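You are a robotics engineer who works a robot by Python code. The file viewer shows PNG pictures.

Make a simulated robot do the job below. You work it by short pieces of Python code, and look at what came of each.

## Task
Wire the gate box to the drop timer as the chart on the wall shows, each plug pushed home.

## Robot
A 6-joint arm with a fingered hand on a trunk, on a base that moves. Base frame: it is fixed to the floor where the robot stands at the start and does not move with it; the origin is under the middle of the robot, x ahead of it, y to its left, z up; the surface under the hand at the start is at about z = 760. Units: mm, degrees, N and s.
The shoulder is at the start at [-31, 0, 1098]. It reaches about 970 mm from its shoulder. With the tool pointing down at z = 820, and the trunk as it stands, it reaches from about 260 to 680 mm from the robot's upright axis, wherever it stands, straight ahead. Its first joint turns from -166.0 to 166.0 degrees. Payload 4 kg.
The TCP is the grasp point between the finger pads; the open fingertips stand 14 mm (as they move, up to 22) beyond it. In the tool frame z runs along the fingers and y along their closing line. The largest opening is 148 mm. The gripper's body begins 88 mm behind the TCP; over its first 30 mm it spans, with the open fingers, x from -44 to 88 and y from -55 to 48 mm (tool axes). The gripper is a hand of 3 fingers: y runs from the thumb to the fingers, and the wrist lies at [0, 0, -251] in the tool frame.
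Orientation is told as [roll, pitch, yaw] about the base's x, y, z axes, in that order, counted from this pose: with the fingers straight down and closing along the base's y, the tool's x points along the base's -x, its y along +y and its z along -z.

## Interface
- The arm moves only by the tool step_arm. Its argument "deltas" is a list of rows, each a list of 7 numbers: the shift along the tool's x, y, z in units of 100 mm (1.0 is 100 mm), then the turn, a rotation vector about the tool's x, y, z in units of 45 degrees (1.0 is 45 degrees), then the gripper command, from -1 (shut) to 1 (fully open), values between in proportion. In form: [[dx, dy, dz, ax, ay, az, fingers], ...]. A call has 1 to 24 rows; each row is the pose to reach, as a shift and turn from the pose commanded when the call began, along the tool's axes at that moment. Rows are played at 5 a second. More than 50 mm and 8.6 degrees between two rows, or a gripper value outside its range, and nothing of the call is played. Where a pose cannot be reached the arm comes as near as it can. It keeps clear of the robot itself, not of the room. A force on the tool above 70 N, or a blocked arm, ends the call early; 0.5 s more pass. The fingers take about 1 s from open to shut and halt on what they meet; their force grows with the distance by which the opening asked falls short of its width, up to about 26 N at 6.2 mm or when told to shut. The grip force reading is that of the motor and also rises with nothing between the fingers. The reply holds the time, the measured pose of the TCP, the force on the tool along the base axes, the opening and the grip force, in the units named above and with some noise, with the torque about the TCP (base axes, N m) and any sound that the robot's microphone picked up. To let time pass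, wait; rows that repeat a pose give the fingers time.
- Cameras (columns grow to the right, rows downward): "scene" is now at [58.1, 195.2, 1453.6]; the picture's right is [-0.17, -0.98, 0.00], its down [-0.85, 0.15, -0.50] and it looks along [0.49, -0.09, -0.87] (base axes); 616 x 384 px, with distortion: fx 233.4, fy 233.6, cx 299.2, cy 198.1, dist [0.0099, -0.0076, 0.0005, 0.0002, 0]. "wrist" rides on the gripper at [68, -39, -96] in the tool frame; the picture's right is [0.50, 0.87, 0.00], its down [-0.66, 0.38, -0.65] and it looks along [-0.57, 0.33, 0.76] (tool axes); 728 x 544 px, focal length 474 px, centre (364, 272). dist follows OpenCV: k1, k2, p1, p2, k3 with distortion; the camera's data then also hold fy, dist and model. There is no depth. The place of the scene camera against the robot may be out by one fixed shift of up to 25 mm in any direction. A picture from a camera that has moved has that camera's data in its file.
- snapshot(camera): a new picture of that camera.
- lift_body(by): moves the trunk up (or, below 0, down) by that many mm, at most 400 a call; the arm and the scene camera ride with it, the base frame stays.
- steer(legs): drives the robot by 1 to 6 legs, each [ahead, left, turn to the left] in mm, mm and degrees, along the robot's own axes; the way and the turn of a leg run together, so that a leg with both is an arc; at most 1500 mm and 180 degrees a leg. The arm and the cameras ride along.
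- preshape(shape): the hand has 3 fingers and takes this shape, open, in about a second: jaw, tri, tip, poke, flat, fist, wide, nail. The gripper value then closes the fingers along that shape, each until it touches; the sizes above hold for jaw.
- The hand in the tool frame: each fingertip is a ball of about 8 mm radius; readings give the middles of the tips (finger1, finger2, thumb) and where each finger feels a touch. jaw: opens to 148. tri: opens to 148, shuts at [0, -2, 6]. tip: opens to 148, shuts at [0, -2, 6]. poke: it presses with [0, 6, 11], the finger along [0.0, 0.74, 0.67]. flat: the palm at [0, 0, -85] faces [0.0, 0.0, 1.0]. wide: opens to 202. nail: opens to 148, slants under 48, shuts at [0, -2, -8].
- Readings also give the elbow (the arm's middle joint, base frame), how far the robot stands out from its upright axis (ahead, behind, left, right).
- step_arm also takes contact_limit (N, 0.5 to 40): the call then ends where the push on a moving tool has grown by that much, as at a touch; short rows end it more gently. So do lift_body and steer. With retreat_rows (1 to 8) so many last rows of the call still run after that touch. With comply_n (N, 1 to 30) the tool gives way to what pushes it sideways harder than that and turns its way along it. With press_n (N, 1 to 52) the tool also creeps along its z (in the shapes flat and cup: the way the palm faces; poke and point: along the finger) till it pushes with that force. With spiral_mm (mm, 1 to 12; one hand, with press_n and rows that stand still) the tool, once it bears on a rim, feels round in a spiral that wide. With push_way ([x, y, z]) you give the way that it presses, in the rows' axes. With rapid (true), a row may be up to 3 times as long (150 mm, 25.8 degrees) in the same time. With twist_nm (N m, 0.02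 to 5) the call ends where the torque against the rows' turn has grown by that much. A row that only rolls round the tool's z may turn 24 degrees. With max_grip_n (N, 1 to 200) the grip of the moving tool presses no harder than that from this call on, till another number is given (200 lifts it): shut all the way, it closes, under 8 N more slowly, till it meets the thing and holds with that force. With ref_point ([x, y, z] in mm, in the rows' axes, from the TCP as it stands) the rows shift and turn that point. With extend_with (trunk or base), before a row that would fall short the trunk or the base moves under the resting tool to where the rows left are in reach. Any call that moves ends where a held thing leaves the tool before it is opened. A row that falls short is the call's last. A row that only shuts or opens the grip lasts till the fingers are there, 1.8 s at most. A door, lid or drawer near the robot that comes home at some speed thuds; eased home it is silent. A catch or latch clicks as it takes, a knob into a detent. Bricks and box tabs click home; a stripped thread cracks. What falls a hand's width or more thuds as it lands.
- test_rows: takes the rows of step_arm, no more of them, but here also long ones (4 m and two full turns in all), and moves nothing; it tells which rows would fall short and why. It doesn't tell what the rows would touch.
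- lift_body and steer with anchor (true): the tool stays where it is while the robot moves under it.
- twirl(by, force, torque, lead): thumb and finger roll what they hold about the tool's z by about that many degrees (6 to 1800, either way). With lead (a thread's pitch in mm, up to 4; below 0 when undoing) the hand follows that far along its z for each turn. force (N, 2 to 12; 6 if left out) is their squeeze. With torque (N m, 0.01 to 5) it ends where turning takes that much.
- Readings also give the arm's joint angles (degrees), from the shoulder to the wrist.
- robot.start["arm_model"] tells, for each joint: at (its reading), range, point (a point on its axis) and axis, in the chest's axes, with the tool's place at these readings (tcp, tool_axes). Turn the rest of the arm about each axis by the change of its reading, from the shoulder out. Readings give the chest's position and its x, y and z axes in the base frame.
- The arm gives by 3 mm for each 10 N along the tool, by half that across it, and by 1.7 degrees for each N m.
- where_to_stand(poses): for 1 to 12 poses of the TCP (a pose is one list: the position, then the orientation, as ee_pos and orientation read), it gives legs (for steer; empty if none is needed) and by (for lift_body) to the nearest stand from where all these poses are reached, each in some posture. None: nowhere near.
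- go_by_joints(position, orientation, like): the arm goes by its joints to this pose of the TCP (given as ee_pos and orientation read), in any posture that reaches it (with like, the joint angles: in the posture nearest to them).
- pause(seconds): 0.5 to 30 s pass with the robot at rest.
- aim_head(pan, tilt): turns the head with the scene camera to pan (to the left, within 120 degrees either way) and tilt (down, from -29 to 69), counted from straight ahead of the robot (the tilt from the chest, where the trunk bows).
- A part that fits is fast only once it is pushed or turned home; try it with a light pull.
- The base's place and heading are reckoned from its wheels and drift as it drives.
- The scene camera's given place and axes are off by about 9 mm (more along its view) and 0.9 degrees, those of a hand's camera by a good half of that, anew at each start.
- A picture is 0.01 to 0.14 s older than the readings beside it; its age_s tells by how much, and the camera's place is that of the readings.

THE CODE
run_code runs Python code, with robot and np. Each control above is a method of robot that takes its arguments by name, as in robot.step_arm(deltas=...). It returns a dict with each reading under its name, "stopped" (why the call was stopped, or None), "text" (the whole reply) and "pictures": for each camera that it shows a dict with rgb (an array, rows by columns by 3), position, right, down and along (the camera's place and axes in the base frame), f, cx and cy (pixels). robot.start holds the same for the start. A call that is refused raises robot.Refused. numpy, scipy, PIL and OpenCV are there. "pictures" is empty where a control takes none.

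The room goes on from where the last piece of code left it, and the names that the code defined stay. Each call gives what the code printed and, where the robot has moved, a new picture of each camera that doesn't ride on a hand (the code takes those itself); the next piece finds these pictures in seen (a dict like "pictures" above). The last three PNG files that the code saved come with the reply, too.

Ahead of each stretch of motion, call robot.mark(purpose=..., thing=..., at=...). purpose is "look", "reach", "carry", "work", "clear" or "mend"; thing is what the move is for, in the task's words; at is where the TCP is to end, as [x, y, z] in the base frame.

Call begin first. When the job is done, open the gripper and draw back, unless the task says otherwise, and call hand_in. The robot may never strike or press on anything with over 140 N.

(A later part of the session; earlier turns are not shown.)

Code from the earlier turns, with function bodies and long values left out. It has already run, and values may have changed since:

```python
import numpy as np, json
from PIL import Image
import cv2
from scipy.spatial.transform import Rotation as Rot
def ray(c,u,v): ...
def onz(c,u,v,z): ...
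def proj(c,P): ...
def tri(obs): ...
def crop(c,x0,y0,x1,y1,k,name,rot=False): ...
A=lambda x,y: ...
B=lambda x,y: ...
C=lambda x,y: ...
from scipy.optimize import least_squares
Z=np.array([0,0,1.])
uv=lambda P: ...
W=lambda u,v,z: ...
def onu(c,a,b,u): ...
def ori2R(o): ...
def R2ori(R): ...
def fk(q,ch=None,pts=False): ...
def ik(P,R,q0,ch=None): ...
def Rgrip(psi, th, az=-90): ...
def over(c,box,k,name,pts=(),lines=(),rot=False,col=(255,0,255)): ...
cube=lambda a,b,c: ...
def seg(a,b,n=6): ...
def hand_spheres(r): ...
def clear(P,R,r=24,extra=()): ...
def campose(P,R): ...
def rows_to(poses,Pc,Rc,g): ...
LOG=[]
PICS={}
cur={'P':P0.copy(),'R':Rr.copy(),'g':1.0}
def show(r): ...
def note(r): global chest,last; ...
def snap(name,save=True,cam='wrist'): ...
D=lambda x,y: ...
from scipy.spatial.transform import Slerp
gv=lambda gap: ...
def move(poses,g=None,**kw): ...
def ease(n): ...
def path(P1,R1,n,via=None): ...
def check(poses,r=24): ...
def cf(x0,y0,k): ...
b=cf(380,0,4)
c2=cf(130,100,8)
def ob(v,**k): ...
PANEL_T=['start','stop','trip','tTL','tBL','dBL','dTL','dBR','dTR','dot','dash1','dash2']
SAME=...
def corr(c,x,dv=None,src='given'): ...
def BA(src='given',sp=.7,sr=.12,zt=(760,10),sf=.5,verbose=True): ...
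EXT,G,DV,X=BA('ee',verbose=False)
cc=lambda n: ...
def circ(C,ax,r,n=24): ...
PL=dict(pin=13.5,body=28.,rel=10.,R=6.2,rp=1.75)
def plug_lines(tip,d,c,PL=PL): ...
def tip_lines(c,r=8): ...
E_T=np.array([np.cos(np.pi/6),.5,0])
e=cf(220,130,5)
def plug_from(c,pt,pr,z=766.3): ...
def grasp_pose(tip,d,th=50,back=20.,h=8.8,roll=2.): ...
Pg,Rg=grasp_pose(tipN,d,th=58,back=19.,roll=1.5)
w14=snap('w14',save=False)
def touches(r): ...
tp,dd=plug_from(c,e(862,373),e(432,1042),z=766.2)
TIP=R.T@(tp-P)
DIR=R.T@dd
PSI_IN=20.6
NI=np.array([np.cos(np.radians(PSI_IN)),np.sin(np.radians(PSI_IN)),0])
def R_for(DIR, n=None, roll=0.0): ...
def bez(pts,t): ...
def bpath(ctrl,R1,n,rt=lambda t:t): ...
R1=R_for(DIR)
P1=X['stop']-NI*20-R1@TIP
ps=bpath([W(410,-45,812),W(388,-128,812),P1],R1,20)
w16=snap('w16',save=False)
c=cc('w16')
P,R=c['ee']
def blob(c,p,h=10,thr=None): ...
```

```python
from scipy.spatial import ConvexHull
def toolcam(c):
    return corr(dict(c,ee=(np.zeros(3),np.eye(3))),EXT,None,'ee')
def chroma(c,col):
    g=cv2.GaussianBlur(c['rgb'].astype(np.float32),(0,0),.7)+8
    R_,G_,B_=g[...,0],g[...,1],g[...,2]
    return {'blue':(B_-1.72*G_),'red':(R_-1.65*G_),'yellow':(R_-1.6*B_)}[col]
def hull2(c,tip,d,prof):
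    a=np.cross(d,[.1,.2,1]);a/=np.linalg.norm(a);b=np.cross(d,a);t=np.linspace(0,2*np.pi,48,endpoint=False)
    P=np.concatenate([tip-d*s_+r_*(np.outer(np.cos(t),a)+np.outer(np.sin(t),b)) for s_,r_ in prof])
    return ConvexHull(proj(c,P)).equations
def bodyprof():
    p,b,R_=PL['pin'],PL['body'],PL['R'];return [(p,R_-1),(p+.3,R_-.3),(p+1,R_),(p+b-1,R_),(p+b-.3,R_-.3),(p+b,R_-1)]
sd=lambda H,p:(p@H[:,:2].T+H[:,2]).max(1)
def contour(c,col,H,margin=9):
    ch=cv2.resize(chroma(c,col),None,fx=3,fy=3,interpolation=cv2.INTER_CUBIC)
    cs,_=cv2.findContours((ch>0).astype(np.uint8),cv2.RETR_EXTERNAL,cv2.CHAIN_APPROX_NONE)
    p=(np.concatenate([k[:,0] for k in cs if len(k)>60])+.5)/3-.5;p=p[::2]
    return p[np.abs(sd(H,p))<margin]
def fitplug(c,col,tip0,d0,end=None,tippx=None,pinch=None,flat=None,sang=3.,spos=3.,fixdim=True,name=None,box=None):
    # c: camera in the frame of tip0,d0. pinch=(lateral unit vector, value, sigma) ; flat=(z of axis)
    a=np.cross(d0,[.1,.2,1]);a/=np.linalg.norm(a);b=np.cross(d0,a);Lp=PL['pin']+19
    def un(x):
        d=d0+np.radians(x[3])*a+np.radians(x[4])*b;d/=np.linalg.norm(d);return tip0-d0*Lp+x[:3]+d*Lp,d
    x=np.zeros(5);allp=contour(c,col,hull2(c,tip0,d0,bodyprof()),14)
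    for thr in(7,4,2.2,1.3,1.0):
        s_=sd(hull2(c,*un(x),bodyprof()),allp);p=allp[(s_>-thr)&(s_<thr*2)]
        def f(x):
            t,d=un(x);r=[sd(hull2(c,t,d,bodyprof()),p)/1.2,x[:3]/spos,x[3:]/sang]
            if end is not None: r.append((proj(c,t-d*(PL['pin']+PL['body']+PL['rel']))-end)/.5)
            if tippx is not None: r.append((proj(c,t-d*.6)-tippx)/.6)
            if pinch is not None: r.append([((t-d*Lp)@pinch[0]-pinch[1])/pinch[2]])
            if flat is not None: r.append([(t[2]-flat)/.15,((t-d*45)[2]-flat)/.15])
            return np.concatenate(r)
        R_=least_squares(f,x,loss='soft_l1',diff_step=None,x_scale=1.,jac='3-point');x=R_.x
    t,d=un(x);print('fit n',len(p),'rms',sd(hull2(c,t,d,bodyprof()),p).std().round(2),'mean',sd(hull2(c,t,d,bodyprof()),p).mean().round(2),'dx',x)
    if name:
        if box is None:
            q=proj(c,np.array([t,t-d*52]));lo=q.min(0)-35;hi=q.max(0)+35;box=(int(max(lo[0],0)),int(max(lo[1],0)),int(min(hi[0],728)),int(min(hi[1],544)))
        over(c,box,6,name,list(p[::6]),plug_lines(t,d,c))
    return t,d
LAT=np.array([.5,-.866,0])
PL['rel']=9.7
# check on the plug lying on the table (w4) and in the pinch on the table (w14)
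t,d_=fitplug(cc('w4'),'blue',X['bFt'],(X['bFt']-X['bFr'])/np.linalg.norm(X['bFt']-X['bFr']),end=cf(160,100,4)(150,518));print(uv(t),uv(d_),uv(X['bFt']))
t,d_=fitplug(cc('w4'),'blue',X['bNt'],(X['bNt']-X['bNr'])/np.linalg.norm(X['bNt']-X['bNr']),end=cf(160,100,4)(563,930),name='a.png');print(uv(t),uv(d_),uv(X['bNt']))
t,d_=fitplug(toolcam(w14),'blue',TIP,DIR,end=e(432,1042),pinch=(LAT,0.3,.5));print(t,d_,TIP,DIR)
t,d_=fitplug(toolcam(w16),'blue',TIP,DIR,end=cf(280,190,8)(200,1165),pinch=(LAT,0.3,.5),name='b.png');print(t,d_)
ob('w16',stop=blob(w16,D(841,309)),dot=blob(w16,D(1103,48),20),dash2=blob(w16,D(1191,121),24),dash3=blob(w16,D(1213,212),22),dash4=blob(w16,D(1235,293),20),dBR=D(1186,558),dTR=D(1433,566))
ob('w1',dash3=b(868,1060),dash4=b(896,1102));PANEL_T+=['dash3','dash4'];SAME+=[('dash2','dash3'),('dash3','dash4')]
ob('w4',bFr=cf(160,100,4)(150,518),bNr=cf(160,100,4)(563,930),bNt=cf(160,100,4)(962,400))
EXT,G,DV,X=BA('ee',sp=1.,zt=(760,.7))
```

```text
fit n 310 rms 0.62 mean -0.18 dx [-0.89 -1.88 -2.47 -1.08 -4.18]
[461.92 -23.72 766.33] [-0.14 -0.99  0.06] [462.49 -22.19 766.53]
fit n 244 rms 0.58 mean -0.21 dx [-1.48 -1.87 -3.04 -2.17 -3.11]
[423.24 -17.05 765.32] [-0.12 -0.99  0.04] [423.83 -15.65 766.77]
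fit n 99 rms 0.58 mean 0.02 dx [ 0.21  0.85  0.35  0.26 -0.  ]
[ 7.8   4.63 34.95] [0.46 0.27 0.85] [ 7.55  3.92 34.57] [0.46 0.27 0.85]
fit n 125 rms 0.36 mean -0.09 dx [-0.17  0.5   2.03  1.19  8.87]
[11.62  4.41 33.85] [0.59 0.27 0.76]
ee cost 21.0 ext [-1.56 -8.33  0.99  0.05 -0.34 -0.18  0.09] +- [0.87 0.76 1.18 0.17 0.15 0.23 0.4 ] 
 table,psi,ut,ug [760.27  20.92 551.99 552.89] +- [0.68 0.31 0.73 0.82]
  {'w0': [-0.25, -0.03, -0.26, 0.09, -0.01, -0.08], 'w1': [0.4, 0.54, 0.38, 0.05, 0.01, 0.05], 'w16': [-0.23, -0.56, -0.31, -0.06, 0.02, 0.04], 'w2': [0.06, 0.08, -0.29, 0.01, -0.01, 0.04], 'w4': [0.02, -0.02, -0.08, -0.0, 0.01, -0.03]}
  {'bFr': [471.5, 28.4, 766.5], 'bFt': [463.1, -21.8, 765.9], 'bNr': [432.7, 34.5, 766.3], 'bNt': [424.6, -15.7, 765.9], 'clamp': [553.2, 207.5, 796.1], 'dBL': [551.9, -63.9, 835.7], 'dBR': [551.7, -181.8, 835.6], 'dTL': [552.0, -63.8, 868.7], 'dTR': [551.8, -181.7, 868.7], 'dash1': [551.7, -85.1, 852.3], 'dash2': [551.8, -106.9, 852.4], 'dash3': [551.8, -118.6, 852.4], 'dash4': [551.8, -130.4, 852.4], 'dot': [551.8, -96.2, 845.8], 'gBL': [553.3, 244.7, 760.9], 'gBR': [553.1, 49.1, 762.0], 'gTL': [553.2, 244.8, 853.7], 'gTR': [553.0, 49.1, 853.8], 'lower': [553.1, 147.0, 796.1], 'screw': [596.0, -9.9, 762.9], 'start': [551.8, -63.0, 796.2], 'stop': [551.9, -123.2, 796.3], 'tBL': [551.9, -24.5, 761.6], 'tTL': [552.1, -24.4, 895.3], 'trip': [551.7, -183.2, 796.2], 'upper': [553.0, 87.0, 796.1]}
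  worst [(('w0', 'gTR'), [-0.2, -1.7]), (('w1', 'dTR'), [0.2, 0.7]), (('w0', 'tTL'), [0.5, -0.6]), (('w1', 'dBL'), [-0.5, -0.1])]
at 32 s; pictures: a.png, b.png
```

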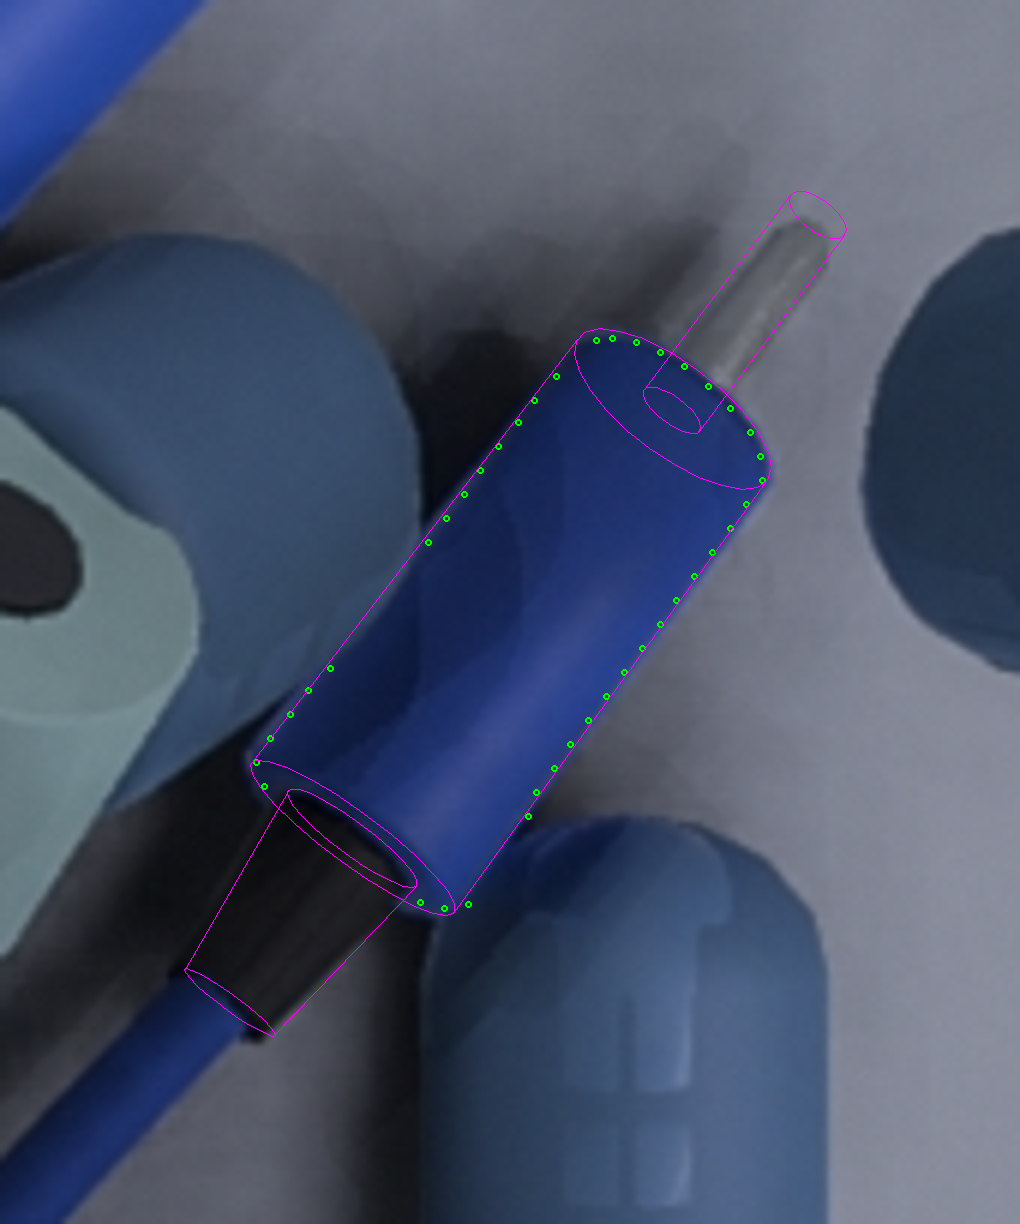

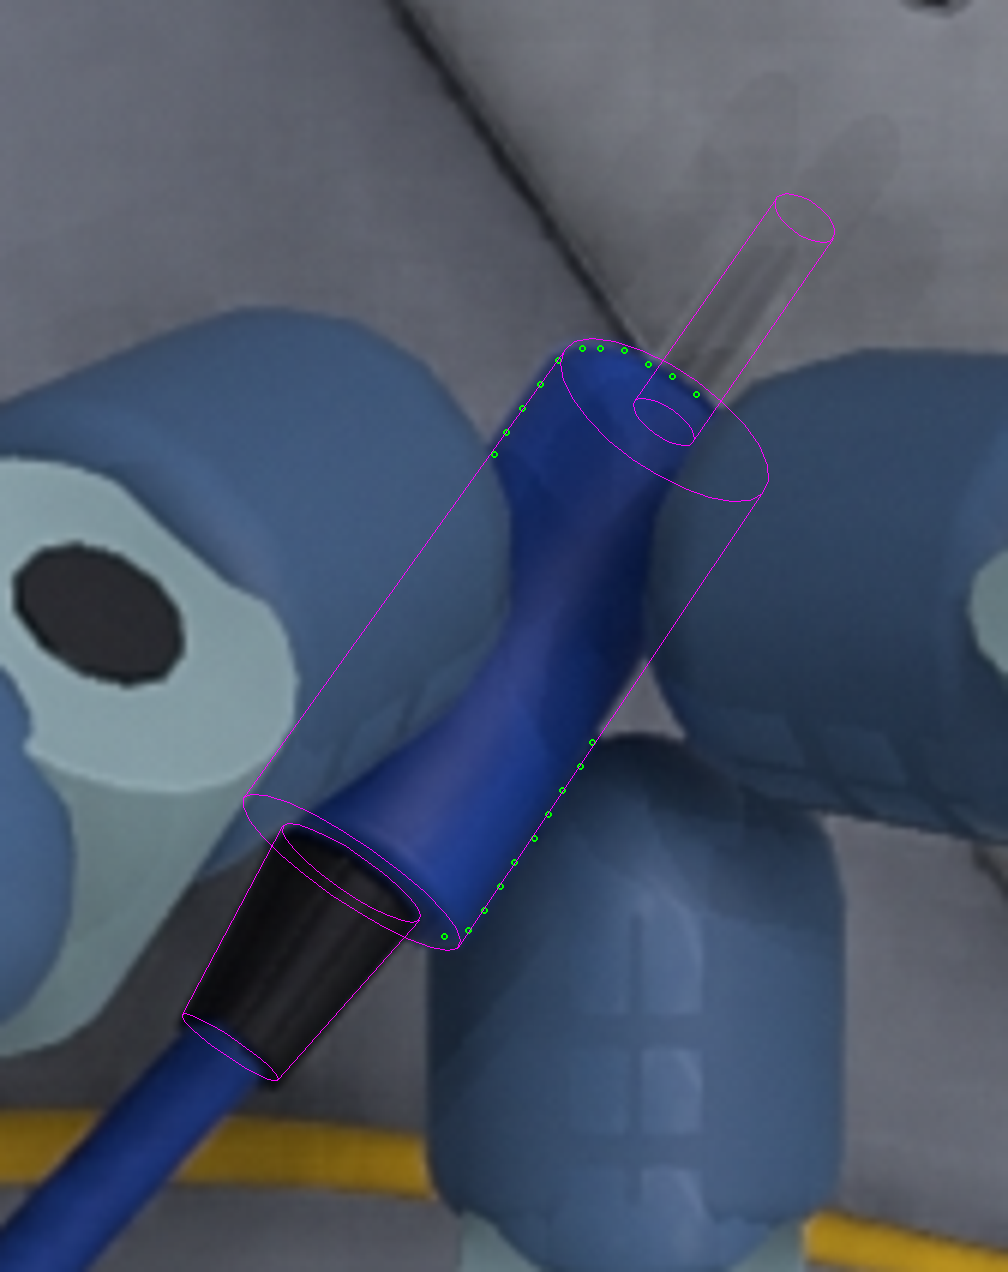

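```python
def calib(items):
    # items: (cam, col, tip0, d0, end, tippx)
    global PL
    x0=np.r_[PL['R'],PL['body'],PL['rel'],PL['pin'],np.ravel([[t[0],t[1],np.degrees(np.arctan2(d[1],d[0]))] for _,_,t,d,_,_ in items])]
    def un(x):
        PL.update(R=x[0],body=x[1],rel=x[2],pin=x[3]);return [(np.array([a,b,766.2]),np.array([np.cos(np.radians(h)),np.sin(np.radians(h)),0])) for a,b,h in x[4:].reshape(-1,3)]
    x=x0;allp=[contour(c,col,hull2(c,t,d,bodyprof()),12) for (c,col,*_),(t,d) in zip(items,un(x0))]
    for thr in(6,3,1.6,1.1):
        ps=[]
        for it,(t,d),p in zip(items,un(x),allp):
            s_=sd(hull2(it[0],t,d,bodyprof()),p);ps.append(p[(s_>-thr)&(s_<2*thr)])
        def f(x):
            r=[]
            for it,(t,d),p in zip(items,un(x),ps):
                c=it[0];r+=[sd(hull2(c,t,d,bodyprof()),p)/1.2,(proj(c,t-d*(PL['pin']+PL['body']+PL['rel']))-it[4])/.5,(proj(c,t-d*.6)-it[5])/.6]
            return np.concatenate(r)
        x=least_squares(f,x,loss='soft_l1',jac='3-point').x
    out=un(x);print(PL,[len(p) for p in ps],np.std(f(x)));return out
dN=(X['bNt']-X['bNr'])/np.linalg.norm(X['bNt']-X['bNr']);dF=(X['bFt']-X['bFr'])/np.linalg.norm(X['bFt']-X['bFr'])
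g4=cf(160,100,4)
t7,d7=plug_from(cc('w7'),e(893,355),e(388,1003));t13,d13=plug_from(cc('w13'),e(852,368),e(425,1040));t14,d14=plug_from(cc('w14'),e(862,373),e(432,1042))
out=calib([(cc('w2'),'blue',X['bFt'],dF,c2(225,942),c2(1075,147)),(cc('w4'),'blue',X['bNt'],dN,g4(563,930),g4(960,403)),(cc('w7'),'blue',t7,d7,e(388,1003),e(890,358)),(cc('w13'),'blue',t13,d13,e(425,1040),e(850,371)),(cc('w14'),'blue',t14,d14,e(432,1042),e(860,376))])
P,R=w14['ee'];TIP=R.T@(out[-1][0]-P);DIR=R.T@out[-1][1];print(TIP,DIR,'lat at pinch',(TIP-DIR*(PL['pin']+19))@LAT)
lat0=(TIP-DIR*(PL['pin']+19))@LAT
for n,en,tp in(('w14',e(432,1042),e(860,376)),('w15',e(428,1040),e(870,370)),('w16',cf(280,190,8)(200,1165),None)):
    t,d_=fitplug(toolcam(PICS[n]),'blue',TIP,DIR,end=en,tippx=tp,pinch=(LAT,lat0,.3),sang=2.,name='b.png');print(n,t,d_*1000)
```

```text
plug [429.98 -15.96 766.3 ] heading -70.3 len 50.3
plug [431.94 -17.68 766.3 ] heading -71.1 len 50.4
plug [435.   -16.25 766.3 ] heading -71.4 len 49.9
{'pin': np.float64(13.286433738847709), 'body': np.float64(27.287635608341017), 'rel': np.float64(9.96329984846787), 'R': np.float64(5.650125481102264), 'rp': 1.75} [251, 255, 252, 194, 113] 0.5828590078327672
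[ 7.94  2.99 34.43] [0.47 0.25 0.85] lat at pinch 0.6406928552567995
fit n 105 rms 0.63 mean 0.15 dx [ 0.22  0.09  0.08 -0.19 -2.15]
w14 [ 7.09  3.09 35.08] [438.76 246.18 864.23]
fit n 102 rms 0.68 mean 0.1 dx [-0.18 -0.    0.5  -0.86  0.23]
w15 [ 7.78  3.47 34.78] [472.51 260.81 841.85]
fit n 146 rms 0.57 mean -0.02 dx [-2.24  0.86  4.12  4.85 21.56]
w16 [14.93  1.76 31.46] [757.63 181.34 626.99]
at 32 s; pictures: b.png
```

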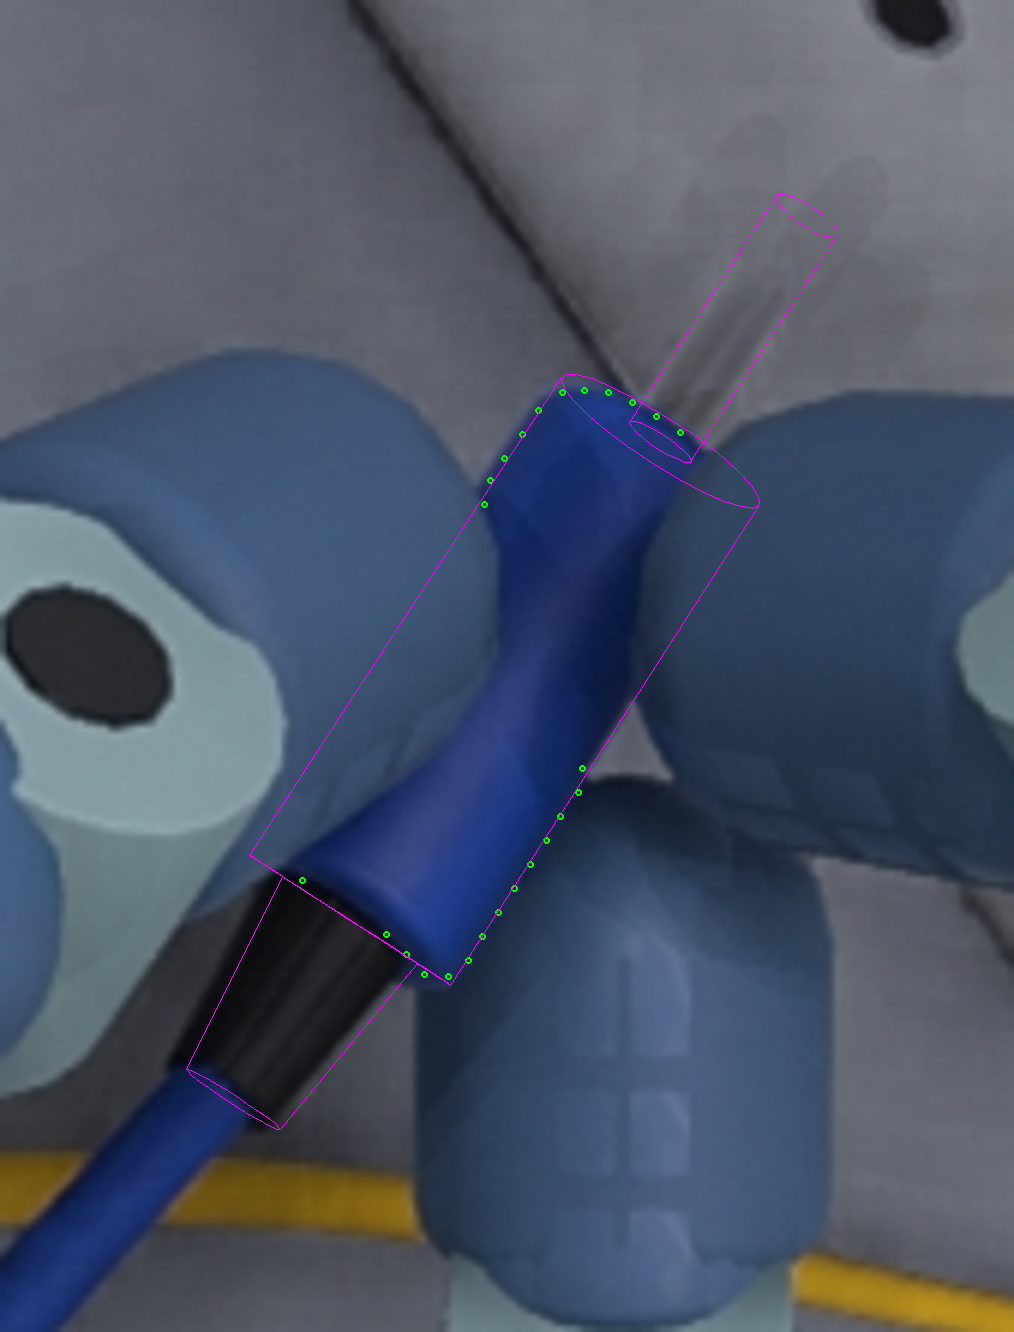

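```python
def relprof():
    p=PL['pin']+PL['body'];return [(p-.5,4.4),(p+PL['rel'],3.2),(p+PL['rel']+10,4.)]
def fitplug(c,col,tip0,d0,end=None,tippx=None,pinch=None,flat=None,sang=3.,spos=3.,name=None,box=None):
    a=np.cross(d0,[.1,.2,1]);a/=np.linalg.norm(a);b=np.cross(d0,a);Lp=PL['pin']+19
    def un(x):
        d=d0+np.radians(x[3])*a+np.radians(x[4])*b;d/=np.linalg.norm(d);return tip0-d0*Lp+x[:3]+d*Lp,d
    x=np.zeros(5);allp=contour(c,col,hull2(c,tip0,d0,bodyprof()),16)
    for thr in(8,5,3,1.8,1.2):
        s_=sd(hull2(c,*un(x),bodyprof()),allp);p=allp[(s_>-thr)&(s_<thr*2)&(sd(hull2(c,*un(x),relprof()),allp)>1.5)]
        def f(x):
            t,d=un(x);r=[sd(hull2(c,t,d,bodyprof()),p)/2.,x[:3]/spos,x[3:]/sang]
            if end is not None: r.append((proj(c,t-d*(PL['pin']+PL['body']+PL['rel']))-end)/.5)
            if tippx is not None: r.append((proj(c,t-d*.6)-tippx)/.6)
            if pinch is not None: r.append([((t-d*Lp)@pinch[0]-pinch[1])/pinch[2]])
            if flat is not None: r.append([(t[2]-flat)/.05,((t-d*45)[2]-flat)/.05])
            return np.concatenate(r)
        x=least_squares(f,x,loss='soft_l1',jac='3-point').x
    t,d=un(x);s_=sd(hull2(c,t,d,bodyprof()),p);print('fit n',len(p),'rms',s_.std().round(2),'mean',s_.mean().round(2),'dx',x)
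    if name:
        if box is None:
            q=proj(c,np.array([t,t-d*52]));lo=q.min(0)-35;hi=q.max(0)+35;box=(int(max(lo[0],0)),int(max(lo[1],0)),int(min(hi[0],728)),int(min(hi[1],544)))
        over(c,box,6,name,list(p[::6]),plug_lines(t,d,c))
    return t,d
def avg(n=6):
    return np.mean([robot.snapshot(camera='wrist')['pictures']['wrist']['rgb'].astype(float) for i in range(n)],0)
def stretch(im,box,k,name,lo=None,hi=None):
    x0,y0,x1,y1=box;g=im[y0:y1,x0:x1];lo=np.percentile(g,25) if lo is None else lo;hi=np.percentile(g,99.5) if hi is None else hi
    Image.fromarray(np.clip((g-lo)/(hi-lo)*255,0,255).astype(np.uint8)).resize(((x1-x0)*k,(y1-y0)*k),Image.BICUBIC).save(name)
im=avg();stretch(im,(350,140,440,240),12,'a.png',70,140)
for n,en,tp in(('w14',e(432,1042),e(860,376)),('w15',e(428,1040),e(870,370)),('w16',cf(280,190,8)(200,1165),None)):
    t,d_=fitplug(toolcam(PICS[n]),'blue',TIP,DIR,end=en,tippx=tp,pinch=(LAT,lat0,.3),sang=2.,name='b.png');print(n,t,d_*1000,proj(toolcam(PICS[n]),t-d_*.6))
```

```text
fit n 100 rms 0.79 mean 0.28 dx [ 0.14  0.03  0.17 -0.51 -1.79]
w14 [ 7.15  3.22 35.04] [443.27 252.03 860.23] [391.81 205.  ]
fit n 101 rms 0.72 mean 0.15 dx [-0.27 -0.2   0.48 -1.16  0.94]
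w15 [ 8.    3.46 34.52] [482.1  266.77 834.51] [393.96 204.25]
fit n 142 rms 0.56 mean 0.07 dx [-0.1  -0.36  1.65 -0.27  4.67]
w16 [10.02  2.96 34.64] [539.42 256.32 802.07] [396.07 198.5 ]
at 32 s; pictures: a.png, b.png
```

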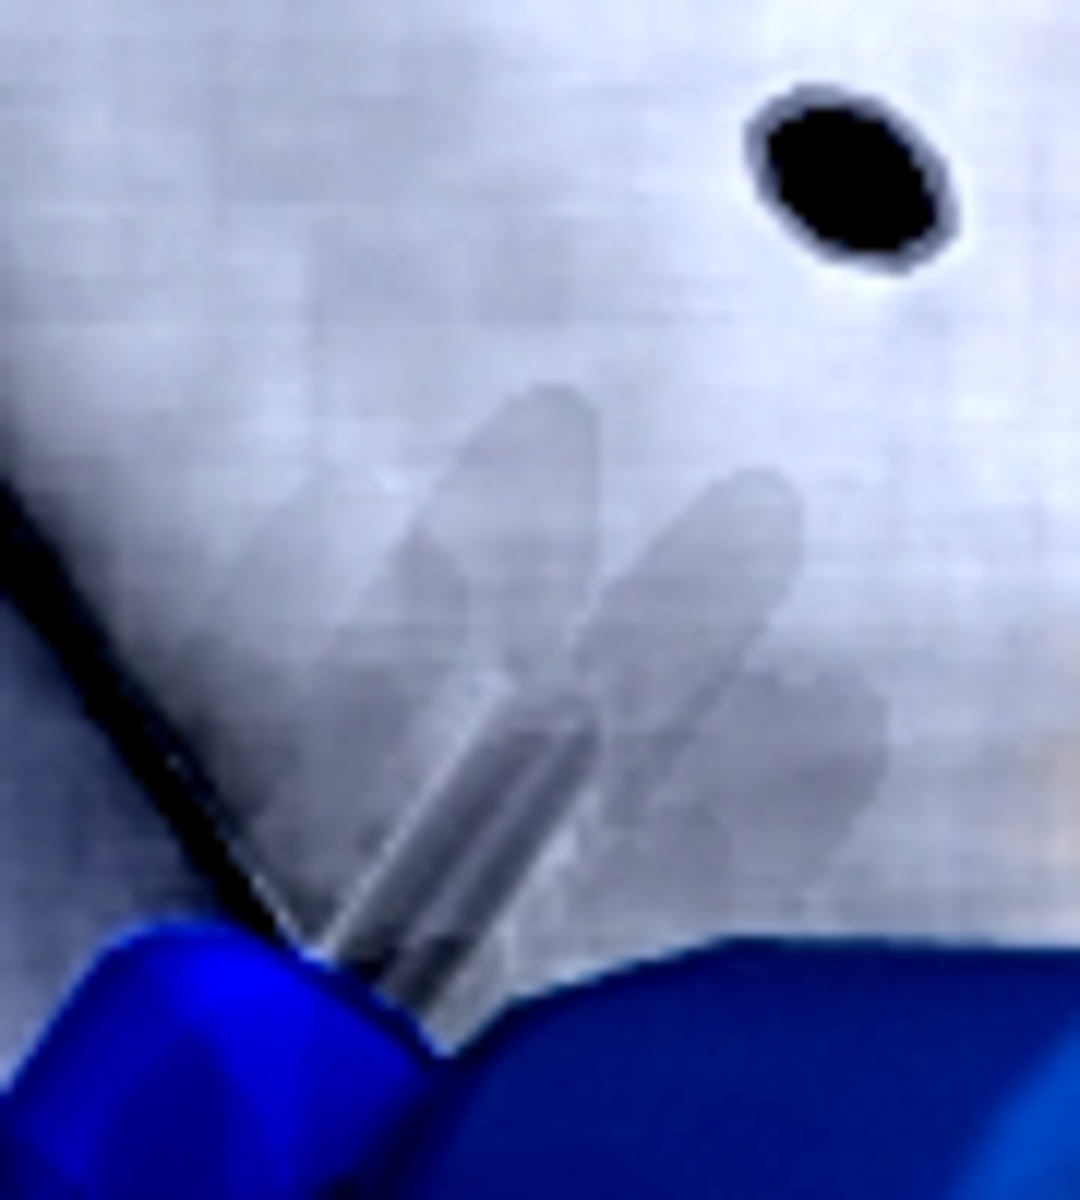

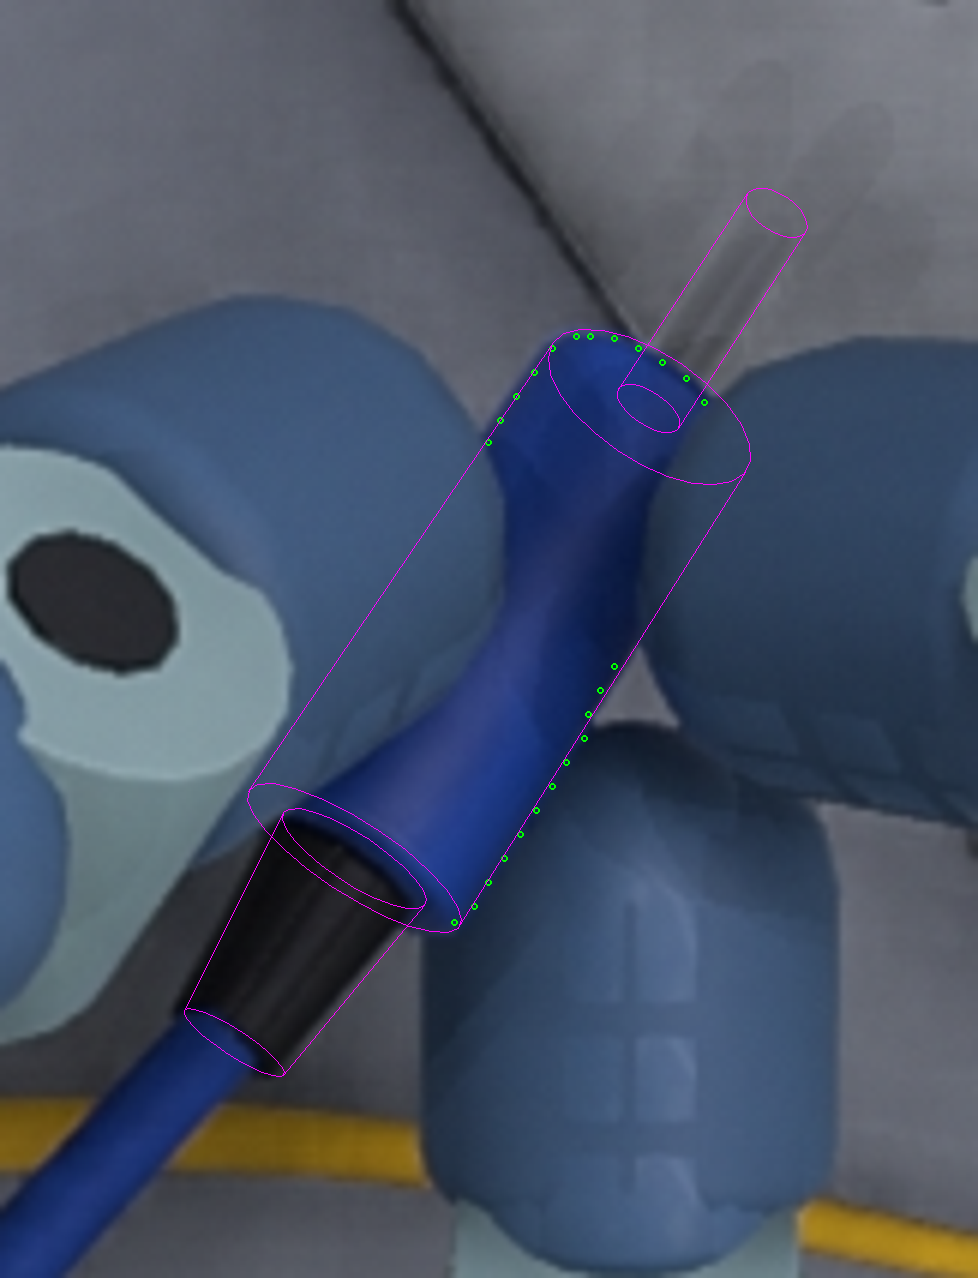

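```python
def pnp(c,obs,sp=1.2,sr=.15):
    # true tool pose from panel marks; obs: {name: pixel}
    P,R=c['ee']
    def un(x): return P+x[:3],Rot.from_rotvec(np.radians(x[3:])).as_matrix()@R
    def f(x):
        k=corr(dict(c,ee=un(x)),EXT,None,'ee');return np.concatenate([(proj(k,X[n])-np.array(p))/.4 for n,p in obs.items()]+[x[:3]/sp,x[3:]/sr])
    r=least_squares(f,np.zeros(6));print('pnp dx',r.x,'res px',np.abs(r.fun[:-6]).max().round(2)*.4);return un(r.x)
def marks(c,names,h=None):
    k=corr(c,EXT,None,'ee');out={};off=np.zeros(2)
    for n in names:
        p=proj(k,X[n])+off;hh=24 if n.startswith(('dash','dot')) else 14
        if hh<p[0]<727-hh and hh<p[1]<543-hh:
            q=blob(c,p,hh)
            if hh<q[0]<727-hh and hh<q[1]<543-hh: q=blob(c,q,hh);out[n]=q;off=q-proj(k,X[n])
    return out
PSI_IN=20.9;NI=np.array([np.cos(np.radians(PSI_IN)),np.sin(np.radians(PSI_IN)),0]);LI=np.cross(Z,NI)
TIP1,DIR1=fitplug(toolcam(w16),'blue',TIP,DIR,end=cf(280,190,8)(200,1165),tippx=np.array([396.,197.8]),pinch=(LAT,lat0,.3),sang=2.)
m=marks(w16,['stop','dash2','dash3','dash4']);Pa,Ra=pnp(w16,m)
def rel(Pa,Ra,TIP,DIR,hole):
    t=Pa+Ra@TIP-X[hole];d=Ra@DIR
    print('tip-hole (along,left,up)',np.array([t@NI,t@LI,t[2]]),'yaw',np.degrees(np.arcsin(d@LI)).round(1),'pitch',np.degrees(np.arcsin(d[2])).round(1))
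rel(Pa,Ra,TIP1,DIR1,'stop');print(TIP1,DIR1)
DIRm=DIR*.3+DIR1*.7;DIRm/=np.linalg.norm(DIRm)
cur.update(P=Pa,R=Ra)
R1=R_for(DIRm);P1=X['stop']-NI*4-R1@TIP1
ps=path(P1,R1,4);check(ps,14)
r=move(ps)
w17=snap('w17',save=False);m=marks(w17,['dash3','dash4','dash2']);Pa,Ra=pnp(w17,m);rel(Pa,Ra,TIP1,DIR1,'stop')
c=corr(dict(w17,ee=(Pa,Ra)),EXT,None,'ee')
stretch(w17['rgb'].astype(float),(350,160,440,250),12,'a.png',30,150)
over(c,(280,140,460,360),6,'b.png',[X['stop']],plug_lines(Pa+Ra@TIP1,Ra@DIR1,c))
```

```text
fit n 144 rms 0.56 mean 0.03 dx [-0.21 -0.31  1.78 -0.01  5.14]
pnp dx [-0.45 -0.55 -0.23 -0.05  0.02  0.01] res px 0.11200000000000002
tip-hole (along,left,up) [-18.31  -1.18  -0.11] yaw 2.9 pitch 4.7
[10.15  2.89 34.65] [0.55 0.25 0.8 ]
clear {'gate': 123, 'timer': 15, 'wall': 107, 'ring': 371, 'post': 444, 'table': 27} step [4.5 1.3] q min [ -1.47  43.21   0.   127.36 -20.88 -59.5   57.65] max [  1.38  44.83   0.   128.76 -15.47 -54.01  58.8 ]
t 32.9 stop None | uvz [ 513.58 -122.59  809.6 ] ori [36.6, 43.9, -115.5] F [ 0.29 -0.65  0.1 ] M [-0.01 -0.01 -0.01] gap 13.5 ff 2.4
   tips [[9.5, 5.1, 3.9], [-11.8, 7.5, 5.3], [0.7, -14.1, 5.1]] q [-1.2, 43.0, 0.0, 127.5, -16.4, -54.0, 58.2] chest [-61.2, -0.9, 1103.0]
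   >> touch: [-, [-9.3, 0.8, 7.7], [-3.5, -10.5, 6.7]]
   >> joints allow a turn about the tool's z of: [110.0, -230.0]
pnp dx [ 0.29 -0.46 -1.31 -0.03  0.    0.03] res px 0.18400000000000002
tip-hole (along,left,up) [-3.93  0.9   0.24] yaw 0.9 pitch 1.5
at 33 s; pictures: scene, a.png, b.png
```

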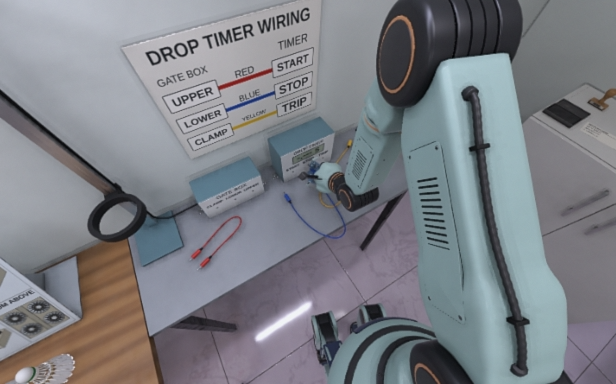

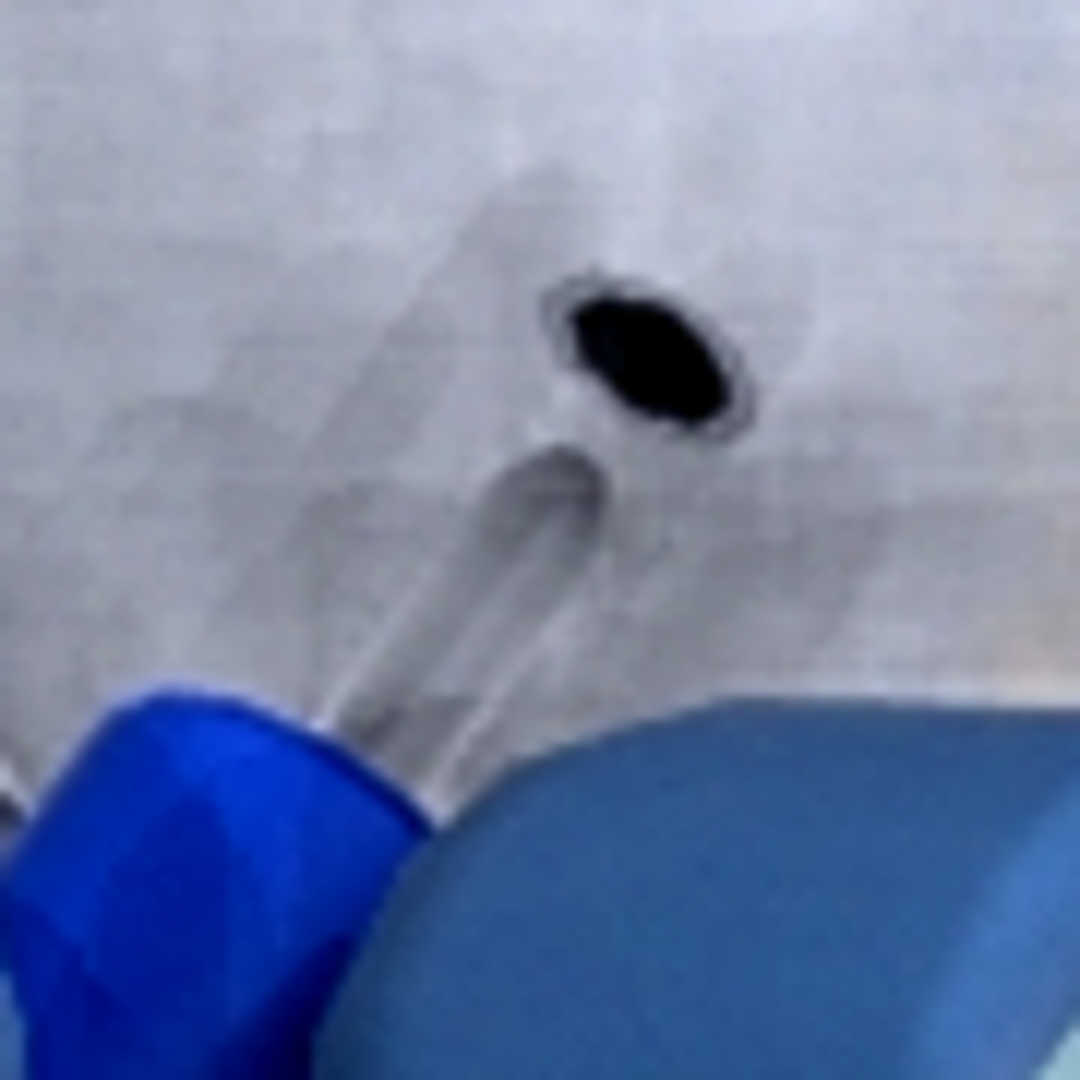

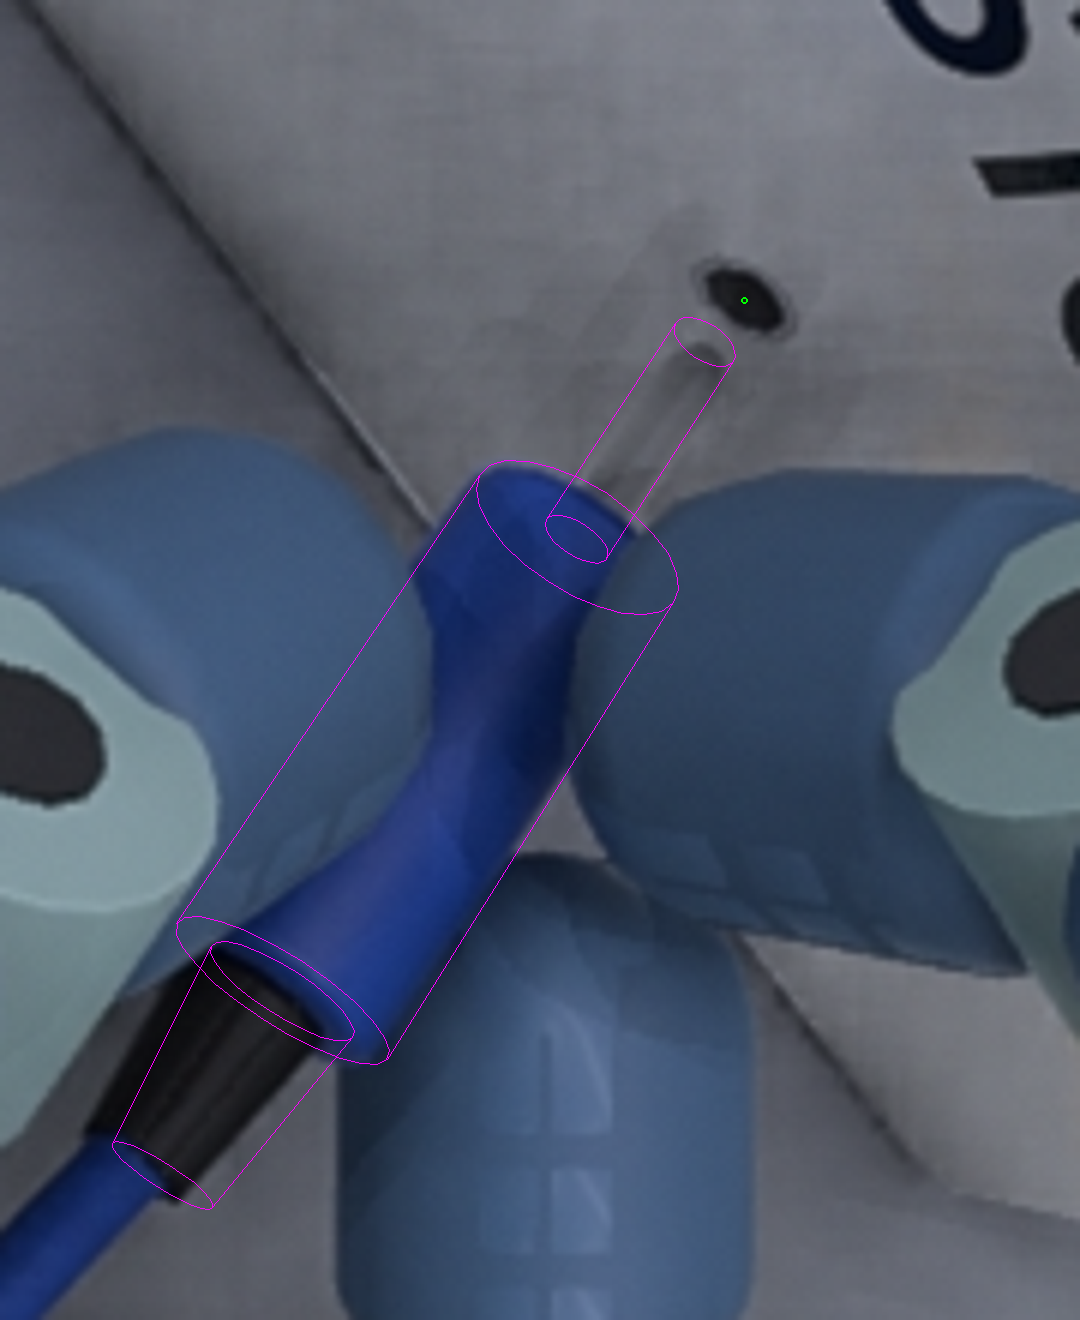

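```python
h6=cf(280,140,6)
TIP2,DIR2=fitplug(toolcam(w17),'blue',TIP1,DIR1,end=h6(133,1165),tippx=cf(350,160,12)(572,470),pinch=(LAT,lat0,.3),sang=2.)
m['stop']=blob(w17,h6(745,300),11);Pa,Ra=pnp(w17,m);rel(Pa,Ra,TIP2,DIR2,'stop');print(TIP2,DIR2)
cur.update(P=Pa,R=Ra)
TIPm=(TIP1+TIP2)/2
robot.mark(purpose='work',thing='blue plug into STOP',at=[float(x) for x in X['stop']+NI*13-Ra@TIPm])
R1=Ra;P1=X['stop']-R1@TIPm
ps=[(P1+NI*a_,R1) for a_ in(-2.5,-1,.5,2,3.5,5,6.5)]
r=move(ps,contact_limit=2.)
w18=snap('w18',save=False);m=marks(w18,['dash3','dash4']);Pa,Ra=pnp(w18,m);rel(Pa,Ra,TIP2,DIR2,'stop')
c=corr(dict(w18,ee=(Pa,Ra)),EXT,None,'ee')
stretch(w18['rgb'].astype(float),(350,160,440,250),12,'a.png',30,150)
over(c,(280,140,460,360),6,'b.png',[X['stop']],plug_lines(Pa+Ra@TIP2,Ra@DIR2,c))
```

```text
fit n 134 rms 0.5 mean 0.08 dx [-0.54 -0.25  0.39 -1.17  1.55]
pnp dx [ 0.2  -0.44 -1.27 -0.04  0.02  0.04] res px 0.22400000000000003
tip-hole (along,left,up) [-4.09  0.61  0.63] yaw 0.4 pitch 3.3
[10.19  3.32 34.41] [0.56 0.27 0.78]
t 34.7 stop stopped in row 6: the held thing left the tool; the commanded pose is now the measured one | uvz [ 520.01 -123.99  806.5 ] ori [36.6, 43.9, -115.5] F [ 0.63 -0.03  0.9 ] M [0.   0.   0.01] gap 11.4 ff 2.4
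   tips [[9.5, 5.1, 3.9], [-8.3, 4.7, 3.9], [0.3, -11.7, 4.4]] q [-1.4, 43.3, 0.0, 126.4, -16.4, -53.1, 58.4] chest [-61.2, -0.9, 1103.0]
   >> joints allow a turn about the tool's z of: [110.0, -230.0]
   >> stopped in row 6: the held thing left the tool; the commanded pose is now the measured one
pnp dx [ 0.2  -0.03  1.01 -0.01 -0.01  0.  ] res px 0.148
tip-hole (along,left,up) [ 2.5  -0.41 -0.16] yaw 0.4 pitch 3.4
at 35 s; pictures: scene, a.png, b.png
```

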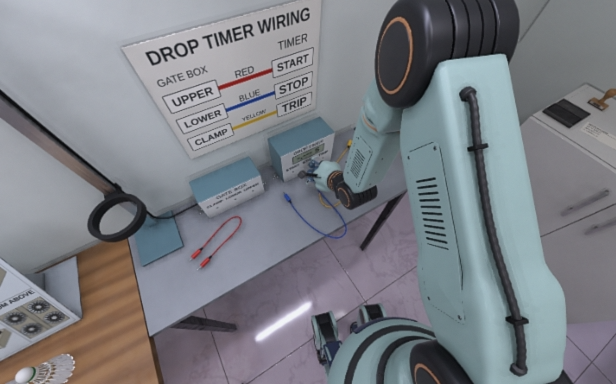

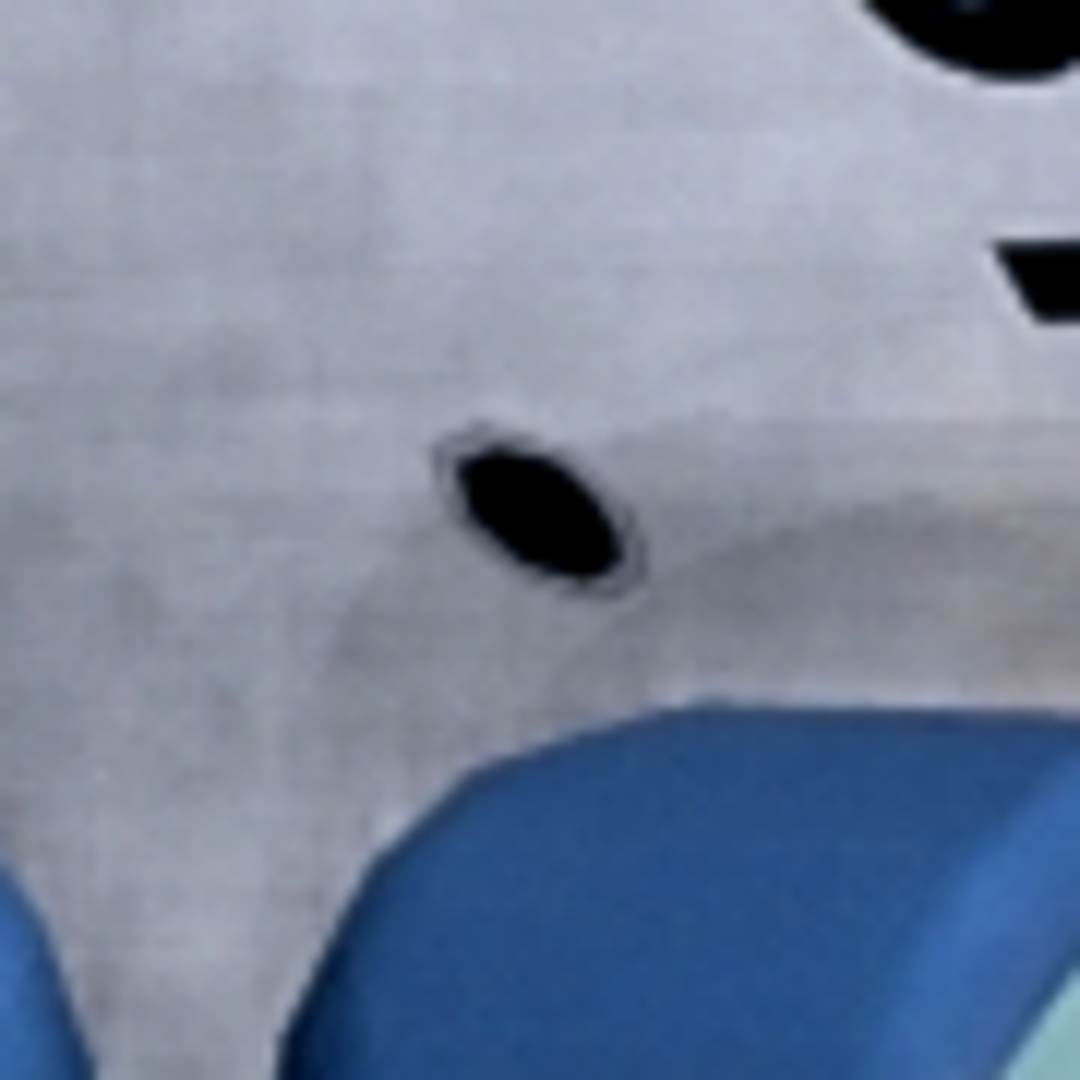

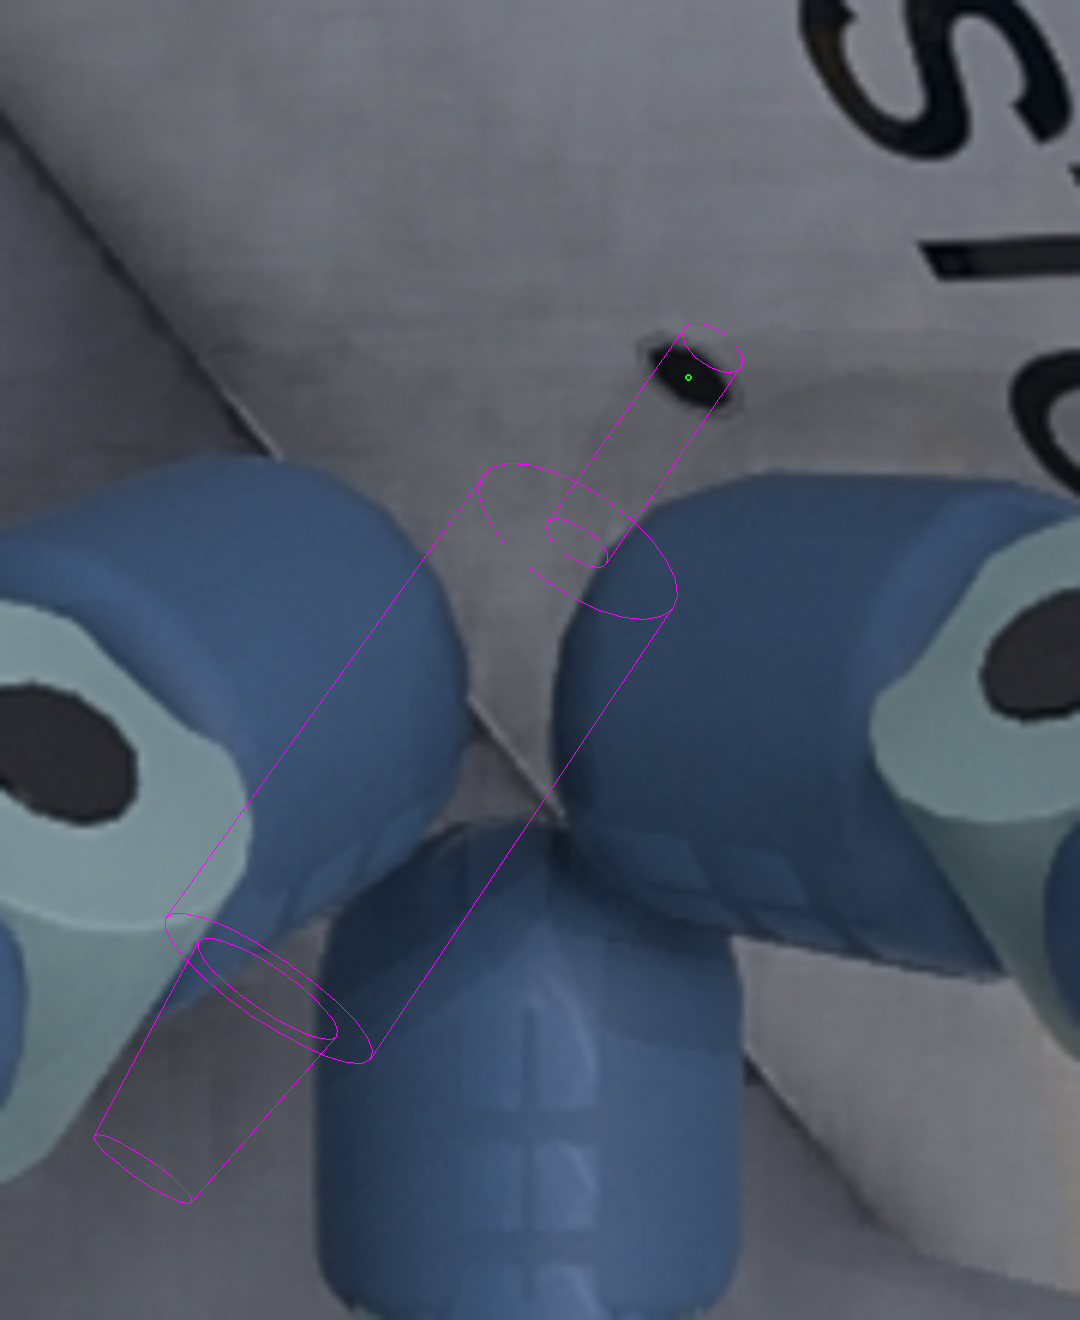

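```python
w19=snap('w19')
Image.fromarray(seen['scene']['rgb'][130:290,200:400]).resize((1600,1280),Image.BICUBIC).save('c.png')
print(LOG[-1]['text'])
```

```text
time: 34.7
ee_pos: [529.9, 70.6, 806.5]
orientation: [36.6, 43.9, -115.5]
contact_force: [0.6, 0.2, 0.9]
moment: [0.0, 0.0, 0.01]
finger_gap: 11.4
finger_force: 2.4
shape: jaw
fingertips: [[9.5, 5.1, 3.9], [-8.3, 4.7, 3.9], [0.3, -11.7, 4.4]]
joint angles: [-1.4, 43.3, 0.0, 126.4, -16.4, -53.1, 58.4]
elbow: [288.1, 7.0, 1299.1]
joints allow a turn about the tool's z of: [110.0, -230.0]
trunk travel left (down, up): [-250.0, 67.0]
robot x, y, heading: [-2.1, 0.6, 0.2]
stands out: [552.0, 293.0, 344.0, 260.0]
chest position: [-61.2, -0.9, 1103.0]
chest axes: [[0.988, 0.0, -0.1542], [0.0, 1.0, 0.0], [0.1542, 0.0, 0.988]]
head pan, tilt: [-10.0, 60.0]
stopped in row 6: the held thing left the tool; the commanded pose is now the measured one
at 35 s; pictures: w19.png, c.png
```

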